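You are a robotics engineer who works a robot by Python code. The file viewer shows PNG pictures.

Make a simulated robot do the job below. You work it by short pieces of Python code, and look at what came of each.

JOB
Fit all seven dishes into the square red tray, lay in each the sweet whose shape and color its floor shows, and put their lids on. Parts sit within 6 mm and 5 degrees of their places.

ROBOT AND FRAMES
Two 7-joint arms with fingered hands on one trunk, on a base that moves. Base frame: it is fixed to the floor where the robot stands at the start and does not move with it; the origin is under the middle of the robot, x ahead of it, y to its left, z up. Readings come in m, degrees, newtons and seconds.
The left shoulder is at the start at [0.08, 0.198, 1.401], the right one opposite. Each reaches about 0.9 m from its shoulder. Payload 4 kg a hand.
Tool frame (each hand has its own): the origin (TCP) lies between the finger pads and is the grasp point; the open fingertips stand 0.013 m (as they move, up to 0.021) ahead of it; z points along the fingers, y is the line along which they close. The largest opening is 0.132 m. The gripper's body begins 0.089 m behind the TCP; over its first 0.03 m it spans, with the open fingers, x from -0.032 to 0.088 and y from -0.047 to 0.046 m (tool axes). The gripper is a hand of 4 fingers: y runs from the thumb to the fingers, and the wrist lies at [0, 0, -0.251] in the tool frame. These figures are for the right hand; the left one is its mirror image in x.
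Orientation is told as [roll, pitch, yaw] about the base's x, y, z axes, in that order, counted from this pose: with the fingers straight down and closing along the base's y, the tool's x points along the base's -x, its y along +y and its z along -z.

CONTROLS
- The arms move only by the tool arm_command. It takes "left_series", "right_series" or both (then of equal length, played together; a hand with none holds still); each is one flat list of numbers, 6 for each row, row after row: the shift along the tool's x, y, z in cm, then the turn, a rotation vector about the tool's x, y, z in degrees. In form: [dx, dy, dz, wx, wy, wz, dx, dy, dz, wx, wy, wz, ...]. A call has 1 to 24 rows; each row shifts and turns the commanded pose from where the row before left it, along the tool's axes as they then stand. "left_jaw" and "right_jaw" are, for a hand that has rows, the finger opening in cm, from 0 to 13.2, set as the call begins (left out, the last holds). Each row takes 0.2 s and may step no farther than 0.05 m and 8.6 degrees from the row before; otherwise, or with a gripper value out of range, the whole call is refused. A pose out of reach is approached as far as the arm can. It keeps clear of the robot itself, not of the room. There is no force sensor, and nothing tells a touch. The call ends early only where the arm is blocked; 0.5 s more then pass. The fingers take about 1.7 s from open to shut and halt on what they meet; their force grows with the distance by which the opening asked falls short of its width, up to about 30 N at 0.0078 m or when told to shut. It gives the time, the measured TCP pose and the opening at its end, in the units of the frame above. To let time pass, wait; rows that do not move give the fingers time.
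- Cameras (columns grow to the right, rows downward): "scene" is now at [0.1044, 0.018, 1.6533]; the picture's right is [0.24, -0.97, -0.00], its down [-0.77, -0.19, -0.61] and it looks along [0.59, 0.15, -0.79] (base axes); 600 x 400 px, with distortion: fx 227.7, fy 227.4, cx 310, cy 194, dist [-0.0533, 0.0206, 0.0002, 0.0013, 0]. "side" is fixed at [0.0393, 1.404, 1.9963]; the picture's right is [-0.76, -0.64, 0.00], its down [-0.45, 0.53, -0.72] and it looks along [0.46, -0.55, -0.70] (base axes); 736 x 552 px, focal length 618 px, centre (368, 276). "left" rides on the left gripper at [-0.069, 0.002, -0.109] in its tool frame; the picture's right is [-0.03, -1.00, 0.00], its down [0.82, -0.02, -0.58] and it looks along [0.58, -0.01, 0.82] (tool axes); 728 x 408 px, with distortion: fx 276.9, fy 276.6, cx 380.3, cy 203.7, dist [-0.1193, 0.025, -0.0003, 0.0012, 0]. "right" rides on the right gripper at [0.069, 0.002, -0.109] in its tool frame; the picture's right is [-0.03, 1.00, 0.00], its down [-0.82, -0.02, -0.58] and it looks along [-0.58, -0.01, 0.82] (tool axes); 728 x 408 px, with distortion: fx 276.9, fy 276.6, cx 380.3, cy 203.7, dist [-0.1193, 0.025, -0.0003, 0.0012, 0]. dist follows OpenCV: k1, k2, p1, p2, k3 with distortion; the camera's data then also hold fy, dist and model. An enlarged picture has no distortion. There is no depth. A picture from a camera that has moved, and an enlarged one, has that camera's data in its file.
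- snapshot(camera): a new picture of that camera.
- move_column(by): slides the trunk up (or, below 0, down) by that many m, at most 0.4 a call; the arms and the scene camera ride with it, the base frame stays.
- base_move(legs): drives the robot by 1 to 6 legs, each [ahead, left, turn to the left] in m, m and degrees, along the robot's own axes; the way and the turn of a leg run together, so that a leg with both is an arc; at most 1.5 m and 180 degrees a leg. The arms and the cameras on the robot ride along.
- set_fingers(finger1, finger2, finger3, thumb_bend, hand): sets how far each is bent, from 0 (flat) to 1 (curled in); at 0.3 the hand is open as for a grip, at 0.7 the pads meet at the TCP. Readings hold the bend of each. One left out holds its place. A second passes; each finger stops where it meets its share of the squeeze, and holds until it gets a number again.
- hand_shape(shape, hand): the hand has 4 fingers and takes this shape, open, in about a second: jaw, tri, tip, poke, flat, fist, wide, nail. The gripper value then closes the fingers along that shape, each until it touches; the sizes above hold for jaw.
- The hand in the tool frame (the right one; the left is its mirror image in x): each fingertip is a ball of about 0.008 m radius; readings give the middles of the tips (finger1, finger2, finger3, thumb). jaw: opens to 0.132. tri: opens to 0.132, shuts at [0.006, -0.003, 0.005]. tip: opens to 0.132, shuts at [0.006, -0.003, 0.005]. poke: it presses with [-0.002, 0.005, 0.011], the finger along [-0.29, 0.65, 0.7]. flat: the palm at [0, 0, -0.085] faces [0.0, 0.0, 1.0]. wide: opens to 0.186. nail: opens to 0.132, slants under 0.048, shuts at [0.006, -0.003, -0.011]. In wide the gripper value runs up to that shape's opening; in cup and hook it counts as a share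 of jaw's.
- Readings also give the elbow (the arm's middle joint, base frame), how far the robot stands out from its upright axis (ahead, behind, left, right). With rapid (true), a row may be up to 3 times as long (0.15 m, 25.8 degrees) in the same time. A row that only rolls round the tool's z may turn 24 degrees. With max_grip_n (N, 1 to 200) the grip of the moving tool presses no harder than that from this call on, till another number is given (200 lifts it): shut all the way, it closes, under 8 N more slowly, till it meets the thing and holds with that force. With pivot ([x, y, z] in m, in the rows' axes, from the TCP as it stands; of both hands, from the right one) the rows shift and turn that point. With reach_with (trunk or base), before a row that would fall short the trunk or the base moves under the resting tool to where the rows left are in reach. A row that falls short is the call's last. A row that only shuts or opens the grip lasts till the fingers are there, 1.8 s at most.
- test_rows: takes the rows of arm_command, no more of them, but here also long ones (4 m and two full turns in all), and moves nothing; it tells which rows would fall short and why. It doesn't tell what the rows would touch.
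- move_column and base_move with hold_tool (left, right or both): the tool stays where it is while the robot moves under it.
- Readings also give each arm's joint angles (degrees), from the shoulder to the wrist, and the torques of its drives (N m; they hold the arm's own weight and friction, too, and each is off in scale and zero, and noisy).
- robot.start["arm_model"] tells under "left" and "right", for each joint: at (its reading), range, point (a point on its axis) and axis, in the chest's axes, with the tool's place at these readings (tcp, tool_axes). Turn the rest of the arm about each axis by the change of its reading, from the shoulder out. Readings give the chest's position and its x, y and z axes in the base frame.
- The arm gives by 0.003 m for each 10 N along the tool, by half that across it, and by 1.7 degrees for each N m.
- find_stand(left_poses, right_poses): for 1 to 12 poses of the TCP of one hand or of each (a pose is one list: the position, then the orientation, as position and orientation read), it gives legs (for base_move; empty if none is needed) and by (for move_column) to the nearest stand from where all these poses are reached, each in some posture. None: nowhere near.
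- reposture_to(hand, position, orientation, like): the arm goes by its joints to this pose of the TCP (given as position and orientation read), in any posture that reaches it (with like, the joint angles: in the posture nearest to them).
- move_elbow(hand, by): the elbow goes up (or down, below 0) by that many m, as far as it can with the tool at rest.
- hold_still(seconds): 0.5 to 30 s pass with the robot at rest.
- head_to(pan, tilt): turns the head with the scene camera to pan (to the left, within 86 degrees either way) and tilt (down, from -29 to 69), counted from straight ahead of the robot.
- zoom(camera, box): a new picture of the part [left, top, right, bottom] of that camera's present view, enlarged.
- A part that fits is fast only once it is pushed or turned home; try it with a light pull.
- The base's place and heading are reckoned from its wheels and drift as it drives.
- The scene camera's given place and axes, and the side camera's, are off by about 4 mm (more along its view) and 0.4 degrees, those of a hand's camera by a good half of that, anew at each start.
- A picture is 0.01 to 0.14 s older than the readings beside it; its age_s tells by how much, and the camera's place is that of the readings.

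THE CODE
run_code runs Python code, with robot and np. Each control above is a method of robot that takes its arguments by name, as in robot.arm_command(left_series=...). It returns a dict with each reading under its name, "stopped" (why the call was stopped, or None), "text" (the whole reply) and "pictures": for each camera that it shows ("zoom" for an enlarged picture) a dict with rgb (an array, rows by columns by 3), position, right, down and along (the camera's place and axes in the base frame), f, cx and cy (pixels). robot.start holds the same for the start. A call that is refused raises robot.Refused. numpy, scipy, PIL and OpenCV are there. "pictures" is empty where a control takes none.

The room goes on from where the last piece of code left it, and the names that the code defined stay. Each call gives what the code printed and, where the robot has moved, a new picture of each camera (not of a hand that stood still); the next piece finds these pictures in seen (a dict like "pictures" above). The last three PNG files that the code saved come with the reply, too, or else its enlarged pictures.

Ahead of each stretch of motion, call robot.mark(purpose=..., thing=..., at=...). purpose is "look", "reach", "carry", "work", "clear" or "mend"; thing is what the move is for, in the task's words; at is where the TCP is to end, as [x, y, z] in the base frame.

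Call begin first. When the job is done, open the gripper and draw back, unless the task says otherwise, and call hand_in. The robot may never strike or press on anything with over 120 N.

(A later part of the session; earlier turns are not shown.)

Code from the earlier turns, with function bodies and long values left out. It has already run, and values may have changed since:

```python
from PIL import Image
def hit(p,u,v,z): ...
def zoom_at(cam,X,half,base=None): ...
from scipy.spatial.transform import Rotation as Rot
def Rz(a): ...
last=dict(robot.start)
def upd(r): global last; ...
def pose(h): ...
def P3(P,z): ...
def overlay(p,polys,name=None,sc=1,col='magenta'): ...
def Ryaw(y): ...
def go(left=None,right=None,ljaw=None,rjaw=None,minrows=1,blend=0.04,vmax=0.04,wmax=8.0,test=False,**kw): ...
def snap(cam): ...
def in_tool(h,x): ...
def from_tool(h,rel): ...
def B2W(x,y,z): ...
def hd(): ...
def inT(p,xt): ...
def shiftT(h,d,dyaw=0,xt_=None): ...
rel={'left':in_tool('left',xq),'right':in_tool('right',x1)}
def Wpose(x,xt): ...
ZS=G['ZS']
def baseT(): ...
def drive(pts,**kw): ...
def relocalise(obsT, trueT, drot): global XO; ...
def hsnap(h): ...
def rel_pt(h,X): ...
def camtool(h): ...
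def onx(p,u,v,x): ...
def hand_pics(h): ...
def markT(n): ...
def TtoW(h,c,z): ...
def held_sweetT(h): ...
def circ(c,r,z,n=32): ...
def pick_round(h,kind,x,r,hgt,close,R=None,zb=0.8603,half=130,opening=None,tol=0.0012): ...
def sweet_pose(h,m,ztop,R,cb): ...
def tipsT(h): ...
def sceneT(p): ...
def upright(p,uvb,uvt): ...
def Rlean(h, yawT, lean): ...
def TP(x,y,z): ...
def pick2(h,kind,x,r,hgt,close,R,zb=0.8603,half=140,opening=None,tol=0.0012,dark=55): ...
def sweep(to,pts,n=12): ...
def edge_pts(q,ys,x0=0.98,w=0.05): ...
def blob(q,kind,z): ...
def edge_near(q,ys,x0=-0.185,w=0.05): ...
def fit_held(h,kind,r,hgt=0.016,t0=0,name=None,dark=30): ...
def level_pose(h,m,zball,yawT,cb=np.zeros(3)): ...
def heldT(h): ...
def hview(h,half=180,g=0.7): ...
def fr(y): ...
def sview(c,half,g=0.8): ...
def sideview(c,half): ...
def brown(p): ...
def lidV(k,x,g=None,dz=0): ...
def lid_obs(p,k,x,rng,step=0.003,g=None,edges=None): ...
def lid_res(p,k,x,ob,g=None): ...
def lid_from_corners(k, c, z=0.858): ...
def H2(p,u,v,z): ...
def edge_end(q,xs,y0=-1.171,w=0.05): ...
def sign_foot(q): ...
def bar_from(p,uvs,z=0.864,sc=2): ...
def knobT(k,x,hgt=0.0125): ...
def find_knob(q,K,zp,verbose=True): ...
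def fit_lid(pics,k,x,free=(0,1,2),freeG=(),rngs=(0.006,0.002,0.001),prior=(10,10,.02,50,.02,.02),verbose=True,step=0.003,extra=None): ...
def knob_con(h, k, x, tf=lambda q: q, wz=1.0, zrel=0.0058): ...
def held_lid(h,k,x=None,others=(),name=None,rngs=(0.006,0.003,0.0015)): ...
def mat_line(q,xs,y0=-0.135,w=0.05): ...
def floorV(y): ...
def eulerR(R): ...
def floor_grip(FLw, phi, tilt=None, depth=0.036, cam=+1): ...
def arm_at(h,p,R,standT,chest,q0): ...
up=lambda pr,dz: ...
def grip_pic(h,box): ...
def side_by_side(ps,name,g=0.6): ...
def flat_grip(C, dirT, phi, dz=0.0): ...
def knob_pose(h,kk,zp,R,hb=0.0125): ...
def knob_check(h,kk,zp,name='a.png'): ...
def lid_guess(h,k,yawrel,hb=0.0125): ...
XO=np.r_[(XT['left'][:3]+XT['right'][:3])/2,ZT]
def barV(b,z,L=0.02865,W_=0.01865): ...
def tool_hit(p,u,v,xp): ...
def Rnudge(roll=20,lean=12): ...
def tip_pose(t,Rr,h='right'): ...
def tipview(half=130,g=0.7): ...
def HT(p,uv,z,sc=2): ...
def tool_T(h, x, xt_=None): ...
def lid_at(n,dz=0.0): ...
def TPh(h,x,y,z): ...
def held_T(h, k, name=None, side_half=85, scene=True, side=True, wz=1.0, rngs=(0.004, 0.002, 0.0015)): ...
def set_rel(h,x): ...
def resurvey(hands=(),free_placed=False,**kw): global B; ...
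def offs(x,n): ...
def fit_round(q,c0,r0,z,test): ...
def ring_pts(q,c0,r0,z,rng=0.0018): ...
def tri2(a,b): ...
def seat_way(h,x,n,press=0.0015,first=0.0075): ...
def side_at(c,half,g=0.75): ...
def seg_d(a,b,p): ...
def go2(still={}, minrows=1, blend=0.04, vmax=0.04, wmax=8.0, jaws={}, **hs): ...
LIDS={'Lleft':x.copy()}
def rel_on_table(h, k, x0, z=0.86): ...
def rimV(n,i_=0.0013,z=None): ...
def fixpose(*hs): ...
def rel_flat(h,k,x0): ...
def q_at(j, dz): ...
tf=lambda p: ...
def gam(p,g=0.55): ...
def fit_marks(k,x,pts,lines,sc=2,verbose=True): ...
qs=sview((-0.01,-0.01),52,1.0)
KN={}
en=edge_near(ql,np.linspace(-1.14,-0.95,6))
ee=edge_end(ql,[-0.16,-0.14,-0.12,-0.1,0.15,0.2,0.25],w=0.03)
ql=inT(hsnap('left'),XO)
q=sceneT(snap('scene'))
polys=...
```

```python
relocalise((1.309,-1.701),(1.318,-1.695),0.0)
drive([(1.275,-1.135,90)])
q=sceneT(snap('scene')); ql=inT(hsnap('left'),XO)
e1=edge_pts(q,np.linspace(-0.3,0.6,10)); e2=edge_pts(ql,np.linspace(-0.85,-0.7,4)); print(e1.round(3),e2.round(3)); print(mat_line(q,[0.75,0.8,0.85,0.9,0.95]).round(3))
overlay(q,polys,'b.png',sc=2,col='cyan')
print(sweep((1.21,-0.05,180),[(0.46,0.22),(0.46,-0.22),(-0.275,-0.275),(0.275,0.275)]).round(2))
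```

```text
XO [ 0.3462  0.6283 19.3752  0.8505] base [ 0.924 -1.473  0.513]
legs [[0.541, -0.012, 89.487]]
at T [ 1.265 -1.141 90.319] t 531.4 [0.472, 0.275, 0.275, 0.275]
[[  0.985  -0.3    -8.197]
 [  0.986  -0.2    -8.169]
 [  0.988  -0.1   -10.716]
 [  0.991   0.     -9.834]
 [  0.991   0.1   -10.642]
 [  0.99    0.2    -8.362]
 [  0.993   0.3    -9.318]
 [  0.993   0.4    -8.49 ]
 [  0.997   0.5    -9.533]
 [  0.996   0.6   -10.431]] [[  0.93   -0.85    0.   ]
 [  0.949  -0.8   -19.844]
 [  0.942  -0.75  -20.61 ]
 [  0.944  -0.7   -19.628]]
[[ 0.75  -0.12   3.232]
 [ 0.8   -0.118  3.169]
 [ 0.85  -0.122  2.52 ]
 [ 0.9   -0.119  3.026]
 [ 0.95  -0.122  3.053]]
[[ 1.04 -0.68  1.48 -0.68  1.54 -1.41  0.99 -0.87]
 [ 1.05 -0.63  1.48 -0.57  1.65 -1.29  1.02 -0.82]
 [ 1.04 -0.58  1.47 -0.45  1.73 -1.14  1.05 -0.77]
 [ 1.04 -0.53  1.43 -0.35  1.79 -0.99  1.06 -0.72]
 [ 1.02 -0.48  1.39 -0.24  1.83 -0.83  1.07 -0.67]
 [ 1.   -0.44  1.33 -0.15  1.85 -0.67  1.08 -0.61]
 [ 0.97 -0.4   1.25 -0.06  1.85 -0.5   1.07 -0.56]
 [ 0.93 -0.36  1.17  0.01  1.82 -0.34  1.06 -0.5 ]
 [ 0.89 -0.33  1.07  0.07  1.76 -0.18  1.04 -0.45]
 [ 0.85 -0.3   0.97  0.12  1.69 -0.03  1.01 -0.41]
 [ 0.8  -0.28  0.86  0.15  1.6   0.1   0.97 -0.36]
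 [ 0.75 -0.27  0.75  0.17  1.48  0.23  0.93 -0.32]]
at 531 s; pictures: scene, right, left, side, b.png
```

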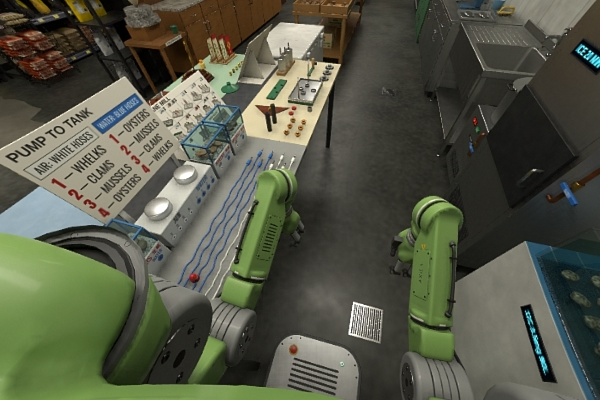

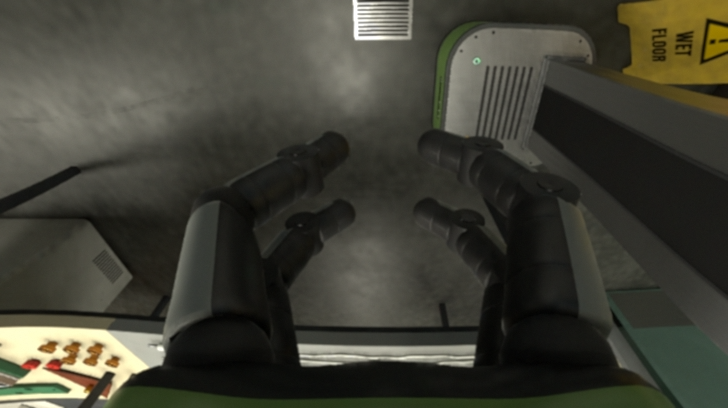

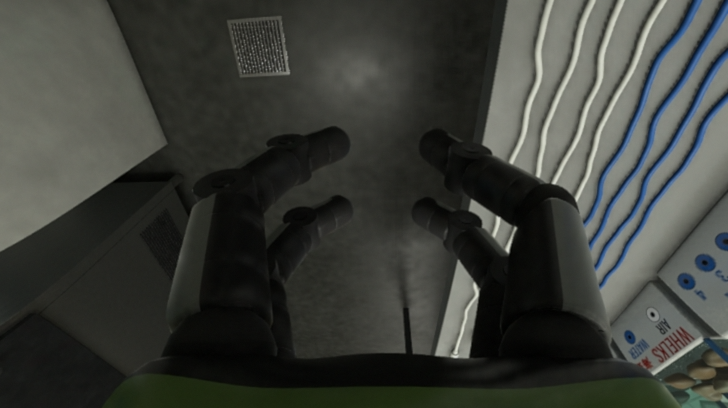

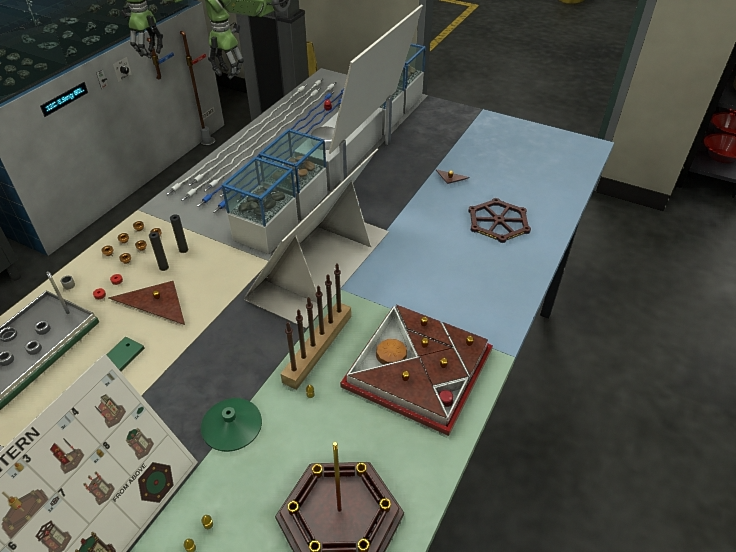

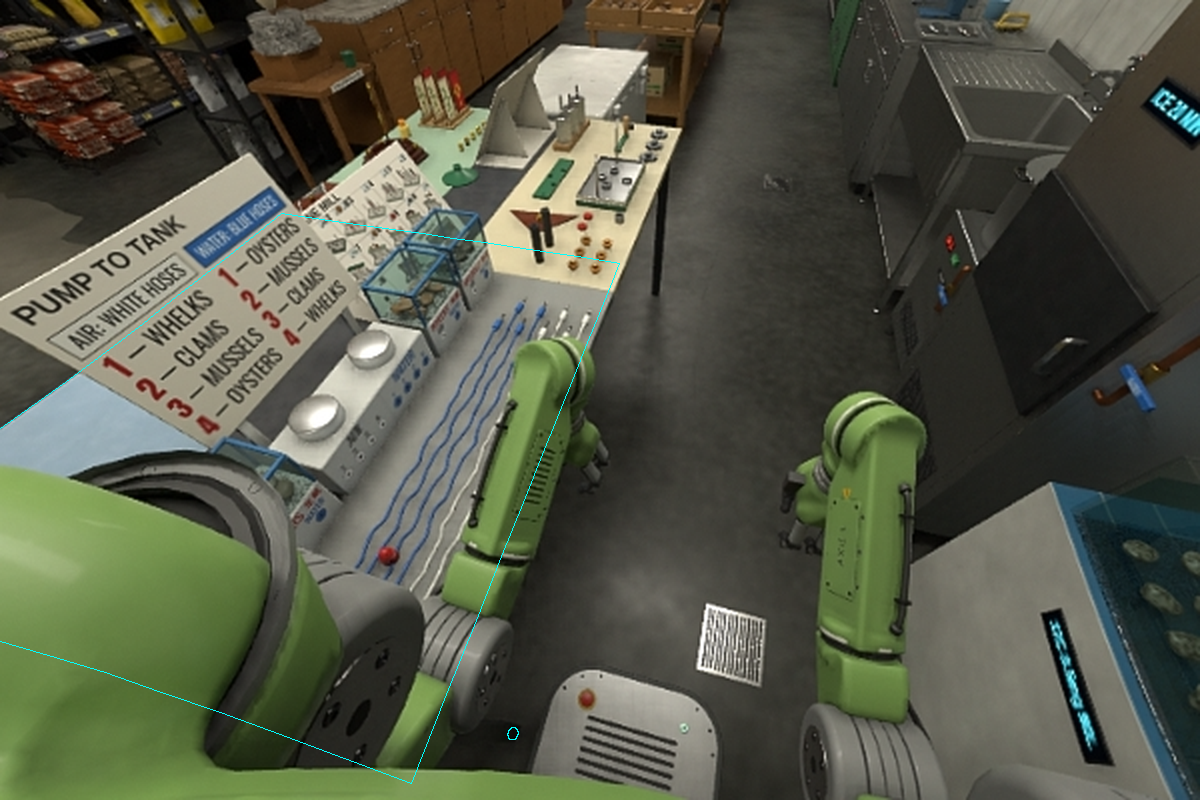

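```python
print('tank/ice feet',[hit(q,u/2,v/2,0.0).round(2).tolist() for u,v in ((912,562),(905,530),(876,312),(657,293))])
relocalise((0.9875,-0.121),(0.975,-0.135),-0.7)
drive([(1.21,-0.05,180)])
q=sceneT(snap('scene'))
e1=edge_pts(q,np.linspace(-0.7,0.5,13)); print(e1.round(3)); print(mat_line(q,[0.7,0.75,0.8,0.85,0.9,0.95]).round(3))
qz=sceneT(zoom_at('scene',TP(0.70,0.08,0.86),60)); overlay(qz,[circ((0.674,0.114),0.008,0.878)],'a.png',sc=2,col='cyan')
```

```text
tank/ice feet [[2.14, -0.32, 0.0], [2.13, -0.2, 0.0], [2.13, 1.03, 0.0], [0.96, 0.88, 0.0]]
XO [ 0.351   0.6575 18.6752  0.8505] base [ 1.265 -1.152 91.019]
legs [[0.899, -0.828, 88.981]]
at T [  1.204  -0.053 179.758] t 537.8 [0.473, 0.275, 0.275, 0.275]
[[  0.963  -0.7   -10.108]
 [  0.964  -0.6   -11.759]
 [  0.965  -0.5   -11.394]
 [  1.002  -0.4    -3.144]
 [  0.944  -0.3    -1.506]
 [  0.968  -0.2    -7.996]
 [  0.97   -0.1   -17.082]
 [  0.971   0.    -18.29 ]
 [  0.972   0.1   -18.156]
 [  1.019   0.2    -2.587]
 [  1.001   0.3    -2.572]
 [  0.974   0.4   -16.399]
 [  0.975   0.5   -18.078]]
[[ 0.7   -0.133  5.887]
 [ 0.75  -0.134  5.119]
 [ 0.8   -0.134  4.786]
 [ 0.85  -0.133  6.149]
 [ 0.9   -0.135  6.347]
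 [ 0.95  -0.136  6.115]]
at 538 s; pictures: scene, right, left, side, a.png
```

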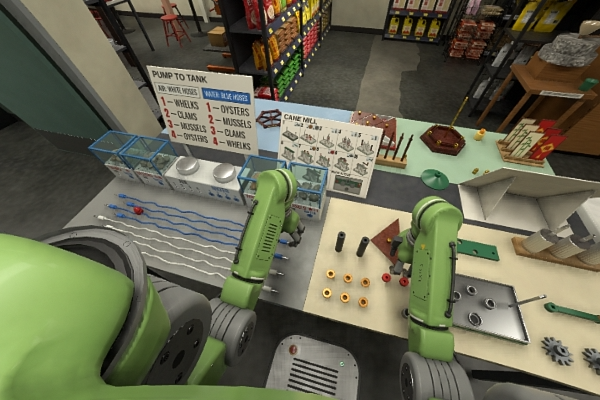

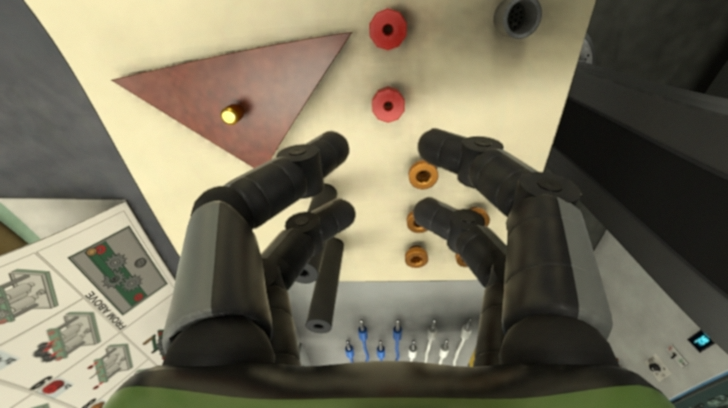

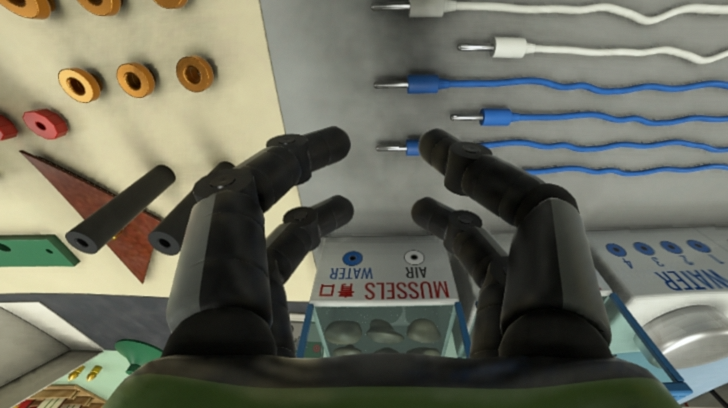

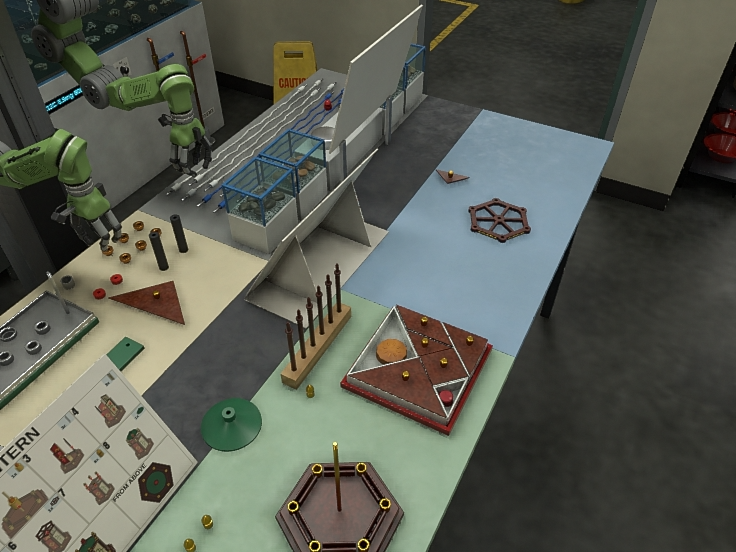

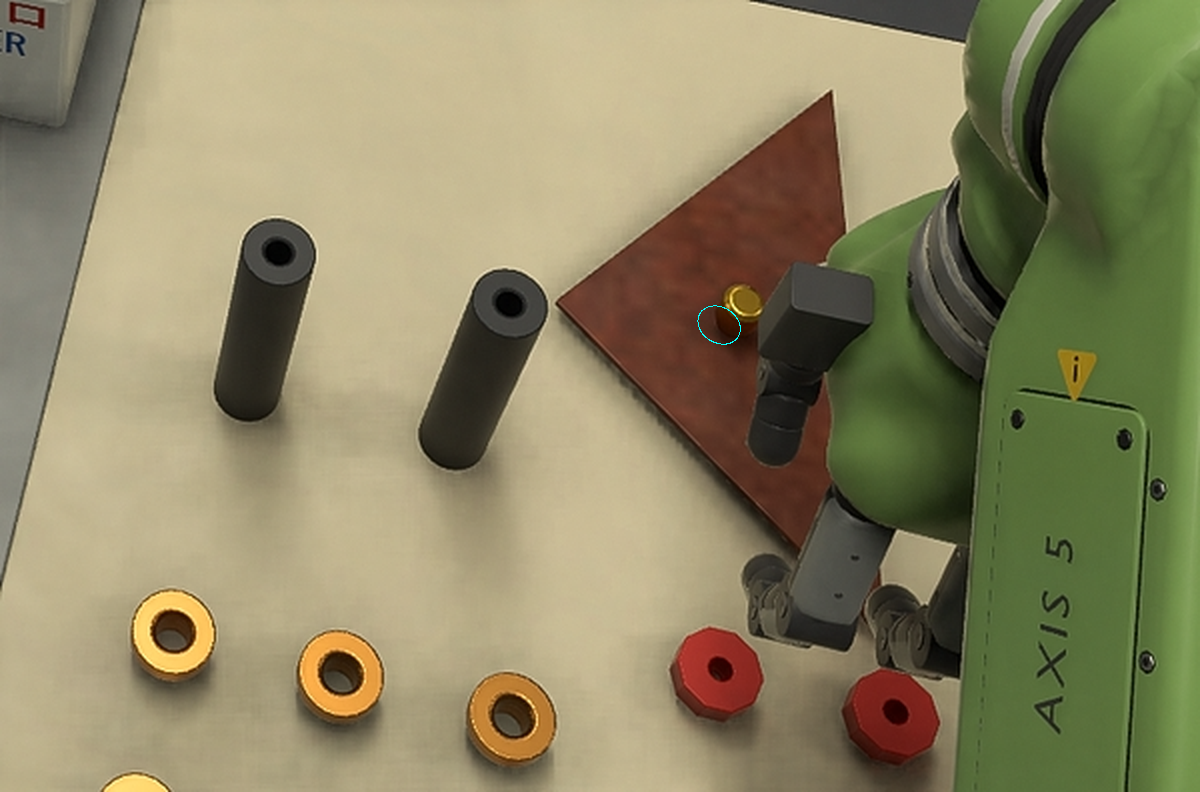

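```python
relocalise((0.969,-0.135),(0.975,-0.135),-0.6); fixpose('right')
qr=inT(hsnap('right'),XO)
c=np.array([hit(qr,u,v,0.859)[:2] for u,v in ((351,33),(112,80),(264,170))]); print(c.round(3))
xB=lid_from_corners('L',c,0.859); xB=fit_lid([inT(p,XO) for p in hand_pics('right')],'L',xB,free=(0,1,2,3),rngs=(0.008,0.004,0.002)); kB=knobT('L',xB); print(kB.round(4))
overlay(qr,[lidV('L',xB)],'a.png',sc=2,col='cyan')
qz=sceneT(zoom_at('scene',TP(0.70,0.08,0.86),60)); print('posts',HT(qz,[(248,392),(455,440)],0.85).round(3))
camdir=xB[2]-90; RB=Rlean('right',camdir,0); print(camdir,eulerR(RB)[2]-hd())
gB=knob_pose('right',kB[:2],0.8595,RB); hB=(gB[0]+[0,0,0.028],RB)
wr=[(hB[0]+np.r_[Rz(XO[2])@[0.01,0.004],0.06],RB),hB]
t=go(right=wr+[gB],test=True,blend=0.025)
```

```text
XO [ 0.3434  0.6657 18.0752  0.8505] base [   1.209   -0.05  -179.642]
 fix right [-0.8  2.3 -1.1]
[[0.772 0.179]
 [0.546 0.157]
 [0.672 0.058]]
lid L [   0.6577    0.1704 -174.3035    0.8577    0.        0.    ] {} [('70/80', 0.02), ('65/65', -0.01), ('37/44', -0.02)] rms 0.22 
[0.6626 0.121  0.8702]
posts [[ 0.732 -0.057]
 [ 0.732  0.024]]
-264.3034733451267 95.33855630960063
8 rows; every row is in reach
right fingertips at the last pose, as now bent (base frame): [[0.957, 0.994, 0.872], [0.972, 0.961, 0.872], [0.93, 0.943, 0.872], [0.915, 0.975, 0.872]]
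at 538 s; pictures: scene, side, a.png
```

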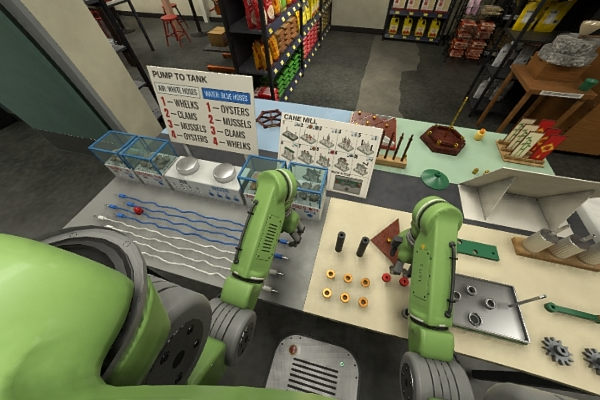

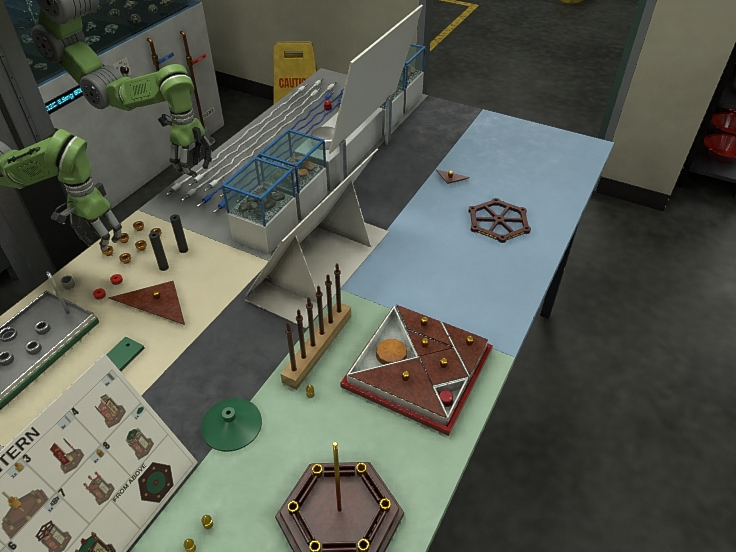

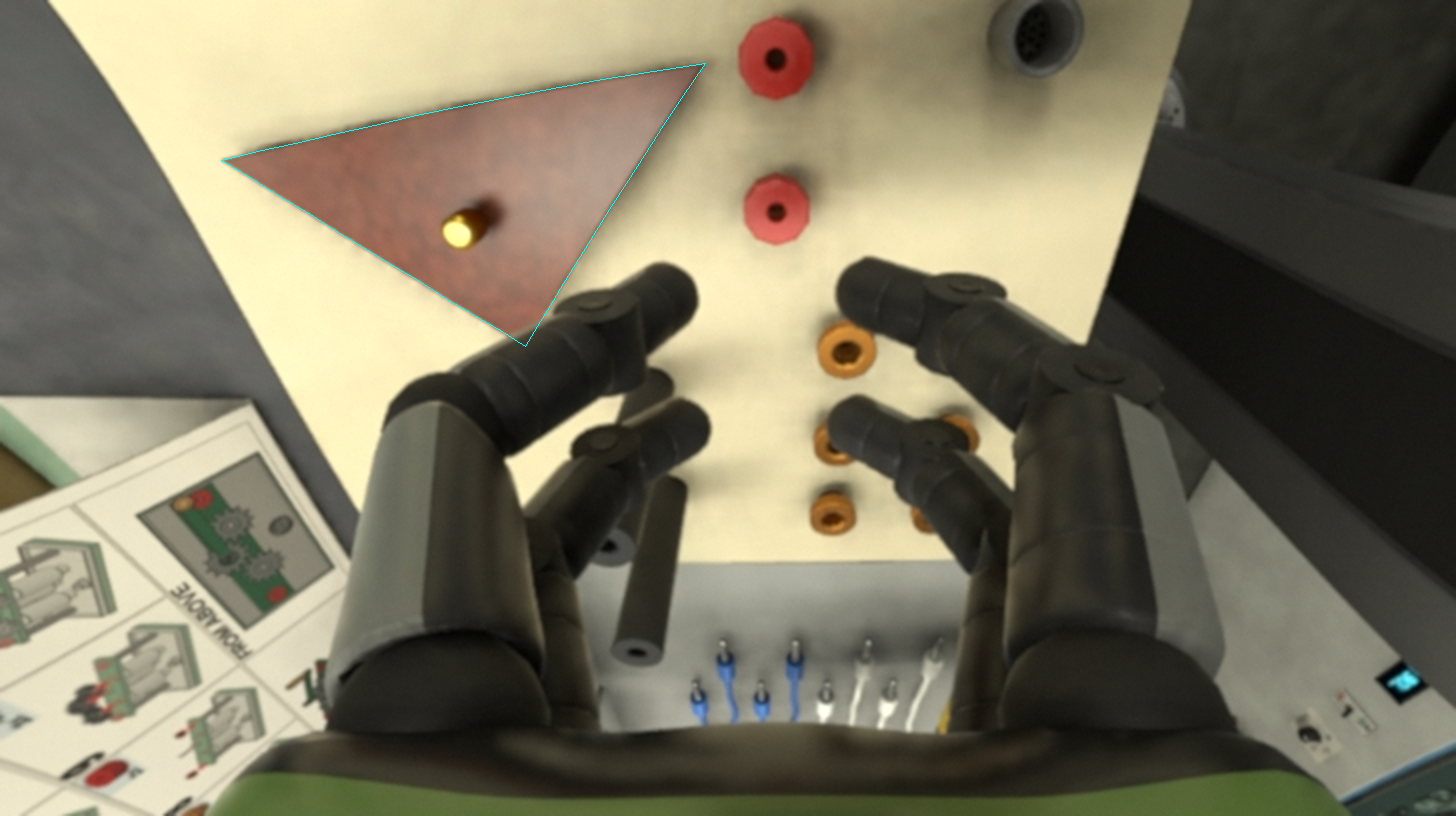

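```python
robot.mark(purpose='reach',thing='second large triangular lid',at=[float(v) for v in gB[0]])
go2(right=wr,blend=0.025); fixpose('right')
xB=fit_lid([inT(p,XO) for p in hand_pics('right')],'L',xB,free=(0,1,2,3),rngs=(0.005,0.003,0.0015)); kB=knobT('L',xB); print(kB.round(4))
kkB,dB=knob_check('right',kB[:2],xB[3],'c.png')
if np.linalg.norm(kkB-kB[:2])<0.0015 and 0.856<xB[3]<0.862:
    zB=xB[3]; gB=knob_pose('right',(kkB+kB[:2])/2,zB,Ryaw(last['right_orientation'][2]))
    go2(right=[(gB[0]+[0,0,0.012],gB[1],0.015),gB+(0.007,)],blend=0.004); fixpose('right')
    xB=fit_lid([inT(p,XO) for p in hand_pics('right')],'L',xB,free=(0,1,2,3),rngs=(0.004,0.002,0.0015)); print(knobT('L',xB).round(4),rel_pt('right',knobT('L',Wpose(xB,XO))).round(4))
    kkB,dB=knob_check('right',kkB,xB[3],'b.png')
```

```text
right 6 rows; at [0.9439 0.9679 0.9059] [0.3, 0.0, -66.2] err mm [ 0.6 -1.4  0.9] gap 0.0307 tips [ 22.8  23.1 -22.4 -23. ] q [-6, 7, 34, 59, 136, 126, -44]
 fix right [-1.7  1.  -1.5]
lid L [   0.6556    0.1697 -174.2134    0.8578    0.        0.    ] {} [('76/81', -0.02), ('71/71', -0.02), ('45/46', -0.03)] rms 0.16 
[0.6606 0.1202 0.8703]
knob [660.76 120.42   7.72] inl 166/166
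knob rel [ 0.0181 -0.0009  0.0341]
tips over plate [41.9 42.  41.5 40.4]
right 5 rows; at [0.9438 0.968  0.8761] [-0.3, -0.1, -66.3] err mm [ 2.1 -0.1  0.8] gap 0.0307 tips [ 22.8  23.1 -22.4 -23. ] q [-5, 8, 30, 58, 140, 118, -40]
 fix right [-0.9 -0.1  0.1]
lid L [   0.6574    0.1681 -174.2603    0.8588    0.        0.    ] {} [('80/81', -0.01), ('46/46', 0.03), ('32/33', -0.03)] rms 0.15 
[0.6624 0.1187 0.8713] [0.0174 0.0005 0.0049]
knob [662.26 119.02   7.66] inl 185/196
knob rel [0.0177 0.0004 0.0049]
tips over plate [12.5 12.6 12.6 11.5]
at 541 s; pictures: scene, right, side, c.png, b.png
```

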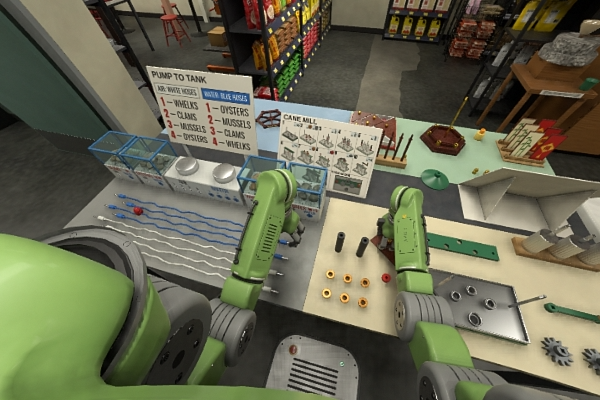

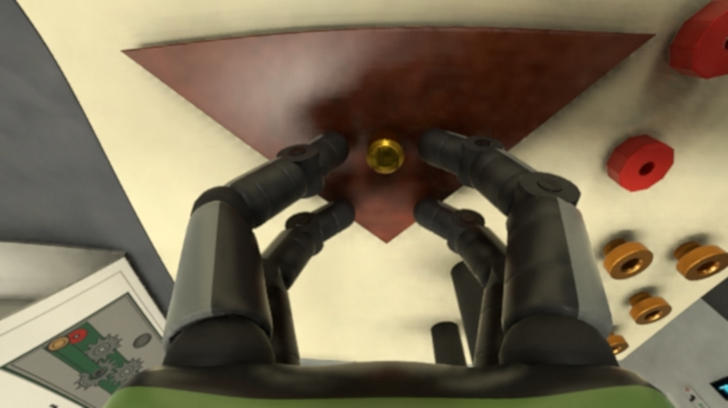

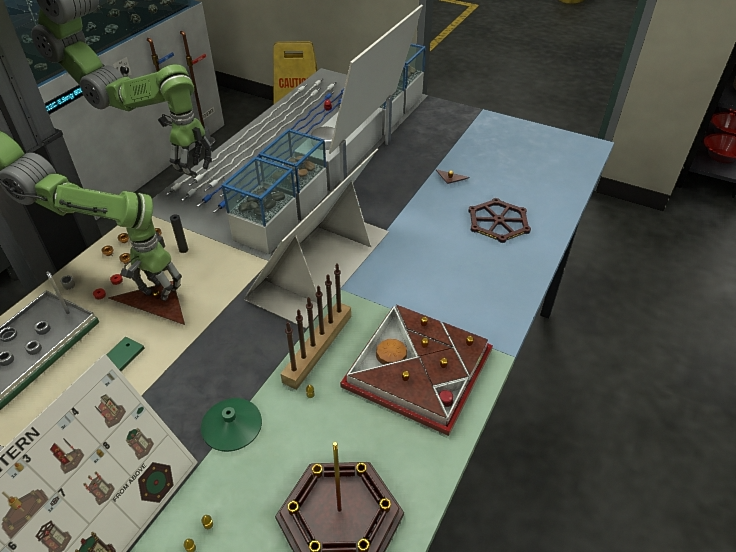

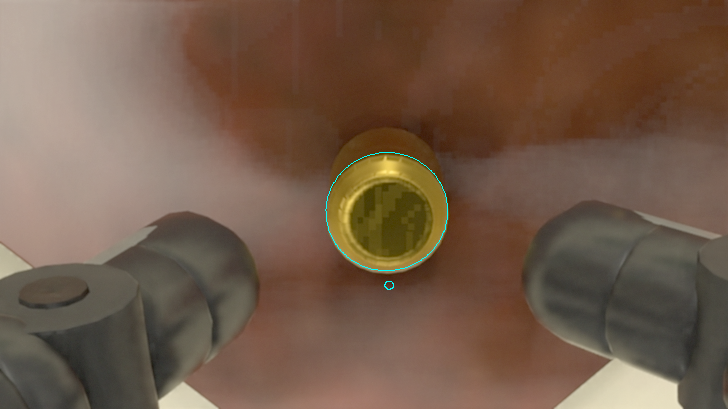

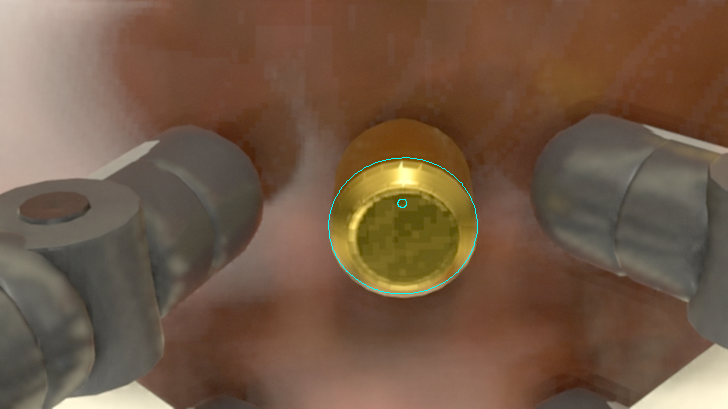

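```python
r=upd(robot.arm_command(right_series=[-0.11,0.04,0.03,0,0,0]+[0.]*6*8,right_jaw=0.0)); fixpose('right'); print(last['right_fingertips'],last['time_s'])
xB2=rel_flat('right','L',xB)
tips=np.array(last['right_fingertips']); print('pad distance',tips[0,1]-tips[3,1])
kp_=rel_pt('right',knobT('L',Wpose(xB2,XO)))
if 0.021<tips[0,1]-tips[3,1]<0.028 and abs(kp_[0]-0.0186)<0.0018:
    robot.mark(purpose='carry',thing='second large triangular lid',at=[float(v) for v in B2W(0.41,-0.17,1.02)])
    go2(right=[shiftT('right',(0,0,0.03),0,XO)+(0.01,)]); fixpose('right')
    xr=fit_lid(hand_pics('right'),'L',from_tool('right',rel['right']),free=(0,1,2,3,4,5),rngs=(0.005,0.003,0.0015),prior=(10,10,.05,10,.03,.03),extra=knob_con('right','L',from_tool('right',rel['right']),wz=0.1))
    rel['right']=in_tool('right',xr); print(rel_pt('right',knobT('L',xr)).round(4))
    GB0=grip_pic('right',[230,60,530,228]); overlay(hsnap('right'),[lidV('L',xr)],'a.png',sc=2,col='cyan')
```

```text
fix right [-1.6 -0.2  1.2]
[[0.0176, 0.0125, 0.0044], [-0.0175, 0.0055, 0.0043], [-0.018, -0.0033, 0.0037], [0.0175, -0.0116, 0.0044]] 542.6
lid L [   0.6555    0.1685 -174.4451    0.859     0.        0.    ] {} [('82/83', -0.01), ('45/45', 0.02), ('29/29', 0.01)] rms 0.15 
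  knob in tool [ 0.0182 -0.0004  0.0034]
pad distance 0.0241
right 5 rows; at [0.9435 0.9682 0.9047] [-0.3, -0.2, -66.3] err mm [ 1.6  1.  -0.3] gap 0.0081 tips [ 12.5   5.5  -3.3 -11.6] q [-6, 6, 35, 60, 136, 125, -44]
 fix right [ 0.5 -0.9  2.2]
lid L [   0.9169    1.0286 -156.4639    0.8899    1.3411   -0.7292] {} [('71/78', -0.01), ('45/45', 0.06), ('37/37', 0.04)] rms 0.16 [ 0.2 -0.6  0.3 -0.3]
[ 0.0177 -0.0002  0.0032]
at 544 s; pictures: scene, right, side, a.png
```

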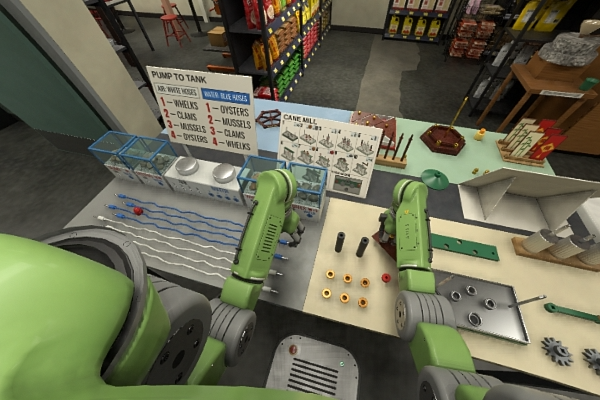

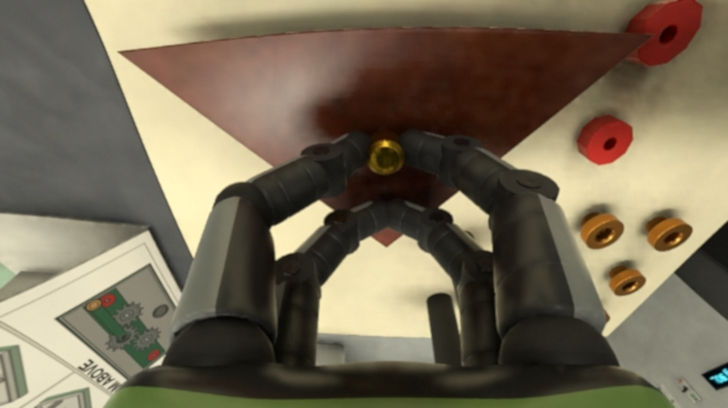

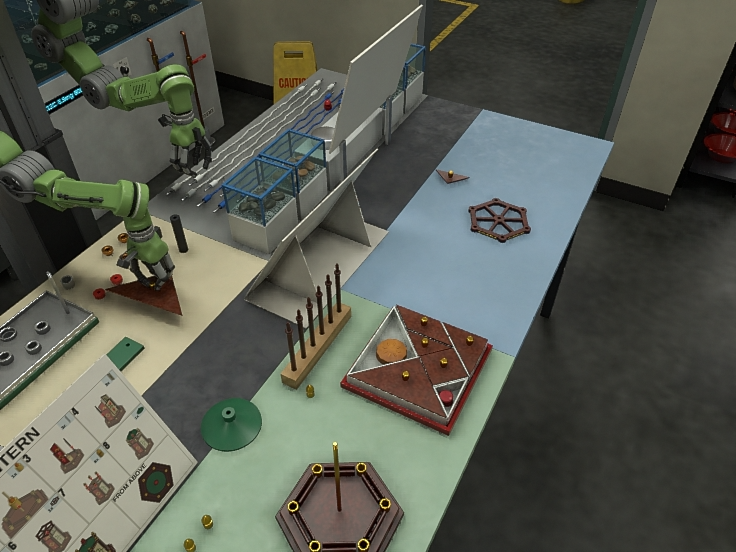

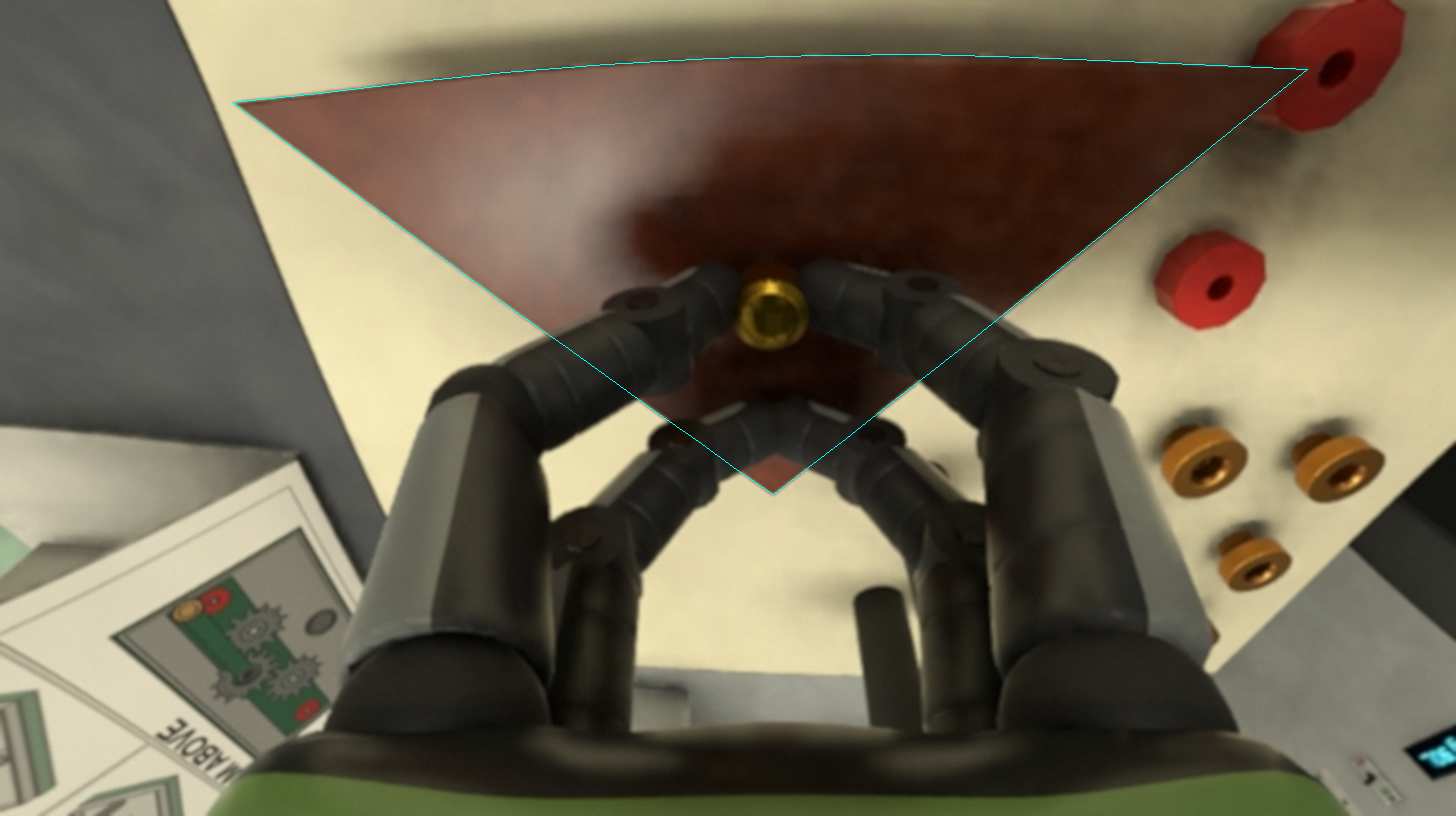

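```python
p,R=pose('right'); wr=[(np.r_[p[:2],0.995],R),(B2W(0.41,-0.17,1.02),Ryaw(hd()+92))]
t=go(right=wr,test=True,blend=0.03)
if 'every row is in reach' in t['text']:
    go2(right=wr,blend=0.03,vmax=0.03); fixpose('right')
def grip_state(h='right',k='L',name=None):
    xr=fit_lid(hand_pics(h),k,from_tool(h,rel[h]),free=(0,1,2,3,4,5),rngs=(0.005,0.003,0.0015),prior=(10,10,.05,10,.03,.03),extra=knob_con(h,k,from_tool(h,rel[h]),wz=0.1),verbose=False)
    rel[h]=in_tool(h,xr); print('knob',rel_pt(h,knobT(k,xr)).round(4),'axes',Rot.from_matrix(np.diag([-1,1,-1])@rel[h][1]).as_euler('xyz',degrees=True).round(1),'tips',(np.array(last[h+'_fingertips'])[:,1]*1e3).round(1))
    if name: overlay(hsnap(h),[lidV(k,xr)],name,sc=2,col='cyan')
    return xr
xr=grip_state(); GB1=grip_pic('right',[230,60,530,228])
Image.fromarray(np.vstack([gam(GB0)['rgb'],gam(GB1)['rgb']])).save('a.png')
print(sweep((1.285,-1.129,90),[(0.53,-0.24),(0.41,-0.12),(0.46,0.22),(-0.275,-0.275),(0.275,0.275)]).round(2))
```

```text
8 rows; every row is in reach
right fingertips at the last pose, as now bent (base frame): [[1.068, 1.046, 1.015], [1.074, 1.01, 1.015], [1.065, 1.007, 1.015], [1.044, 1.037, 1.015]]
right 10 rows; at [1.061  1.0247 1.0207] [0.4, 0.0, -69.6] err mm [-1.2 -0.7  0.7] gap 0.0081 tips [ 12.5   5.5  -3.3 -11.6] q [-5, -34, 76, 74, 110, 159, -67]
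 fix right [ 0.3  0.3 -1.7]
knob [0.0177 0.0001 0.0031] axes [  1.3  -0.5 -90. ] tips [ 12.5   5.5  -3.3 -11.6]
[[ 0.68  0.19  0.8   0.07  0.75 -0.27  1.48  0.23  0.93 -0.33]
 [ 0.79  0.18  0.89  0.05  0.8  -0.28  1.59  0.11  0.97 -0.36]
 [ 0.91  0.16  0.99  0.02  0.85 -0.3   1.69 -0.03  1.01 -0.4 ]
 [ 1.02  0.13  1.08 -0.03  0.89 -0.32  1.77 -0.17  1.04 -0.45]
 [ 1.12  0.08  1.16 -0.09  0.94 -0.35  1.82 -0.33  1.06 -0.5 ]
 [ 1.22  0.01  1.23 -0.16  0.97 -0.39  1.85 -0.49  1.08 -0.55]
 [ 1.31 -0.07  1.29 -0.24  1.   -0.43  1.86 -0.65  1.08 -0.6 ]
 [ 1.38 -0.16  1.34 -0.33  1.03 -0.47  1.84 -0.82  1.08 -0.65]
 [ 1.44 -0.26  1.38 -0.42  1.05 -0.52  1.81 -0.98  1.08 -0.71]
 [ 1.48 -0.37  1.4  -0.52  1.06 -0.57  1.74 -1.13  1.06 -0.76]
 [ 1.51 -0.48  1.41 -0.62  1.07 -0.62  1.66 -1.27  1.04 -0.81]
 [ 1.52 -0.6   1.4  -0.72  1.06 -0.67  1.56 -1.4   1.01 -0.85]]
at 548 s; pictures: scene, right, side, a.png
```

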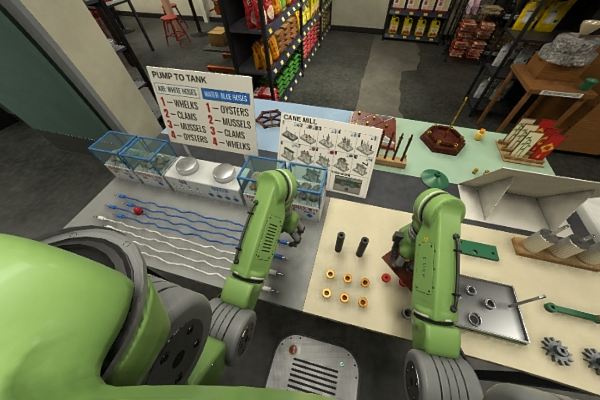

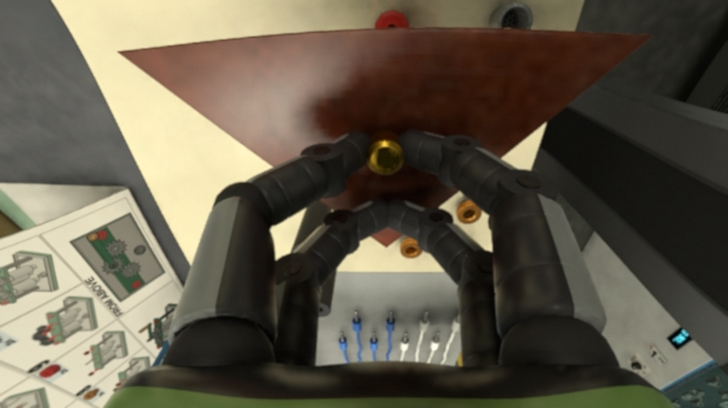

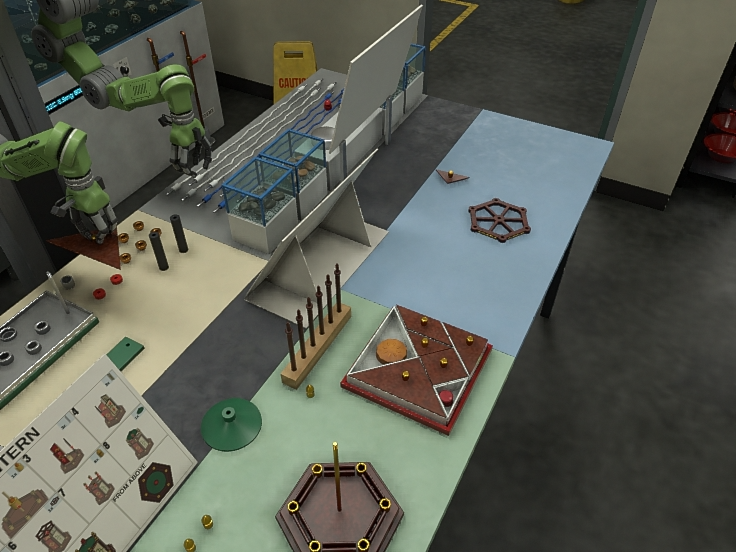

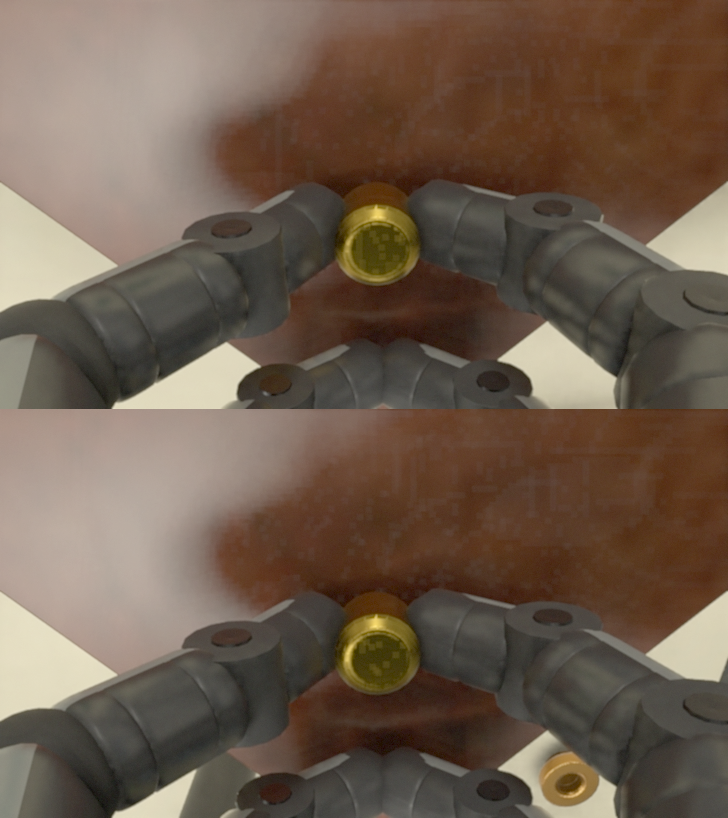

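```python
robot.mark(purpose='carry',thing='second large triangular lid',at=[float(v) for v in TP(0.052,0.0,0.91)])
drive([(1.285,-1.129,90)]); fixpose('right'); xr=grip_state()
q=sceneT(snap('scene'))
e1=edge_pts(q,np.linspace(-0.3,0.6,10)); print(e1.round(3)); ml=mat_line(q,[0.75,0.8,0.85,0.9,0.95]); print(ml.round(3))
print(np.polyfit(e1[:,1],e1[:,0],1))
```

```text
legs [[-0.908, 0.79, -90.353]]
at T [ 1.293 -1.119 90.358] t 554.2 [0.471, 0.275, 0.275, 0.275]
 fix right [-0.5  0.8  1.3]
knob [ 0.0177 -0.0005  0.003 ] axes [  1.6  -0.2 -89.8] tips [ 12.5   5.5  -3.3 -11.6]
[[  0.986  -0.3    -3.808]
 [  0.968  -0.2    -8.526]
 [  0.969  -0.1   -12.227]
 [  0.966   0.    -10.577]
 [  0.967   0.1   -10.204]
 [  0.966   0.2    -9.934]
 [  0.963   0.3    -9.031]
 [  0.965   0.4    -8.163]
 [  0.966   0.5    -9.219]
 [  0.965   0.6   -10.074]]
[[ 0.75  -0.124  3.126]
 [ 0.8   -0.121  2.7  ]
 [ 0.85  -0.124  2.778]
 [ 0.9   -0.122  3.333]
 [ 0.95  -0.125  2.972]]
[-0.0141  0.9702]
at 554 s; pictures: scene, right, left, side, 1497_zoom.png, 1498_zoom.png, 1500_zoom.png
```

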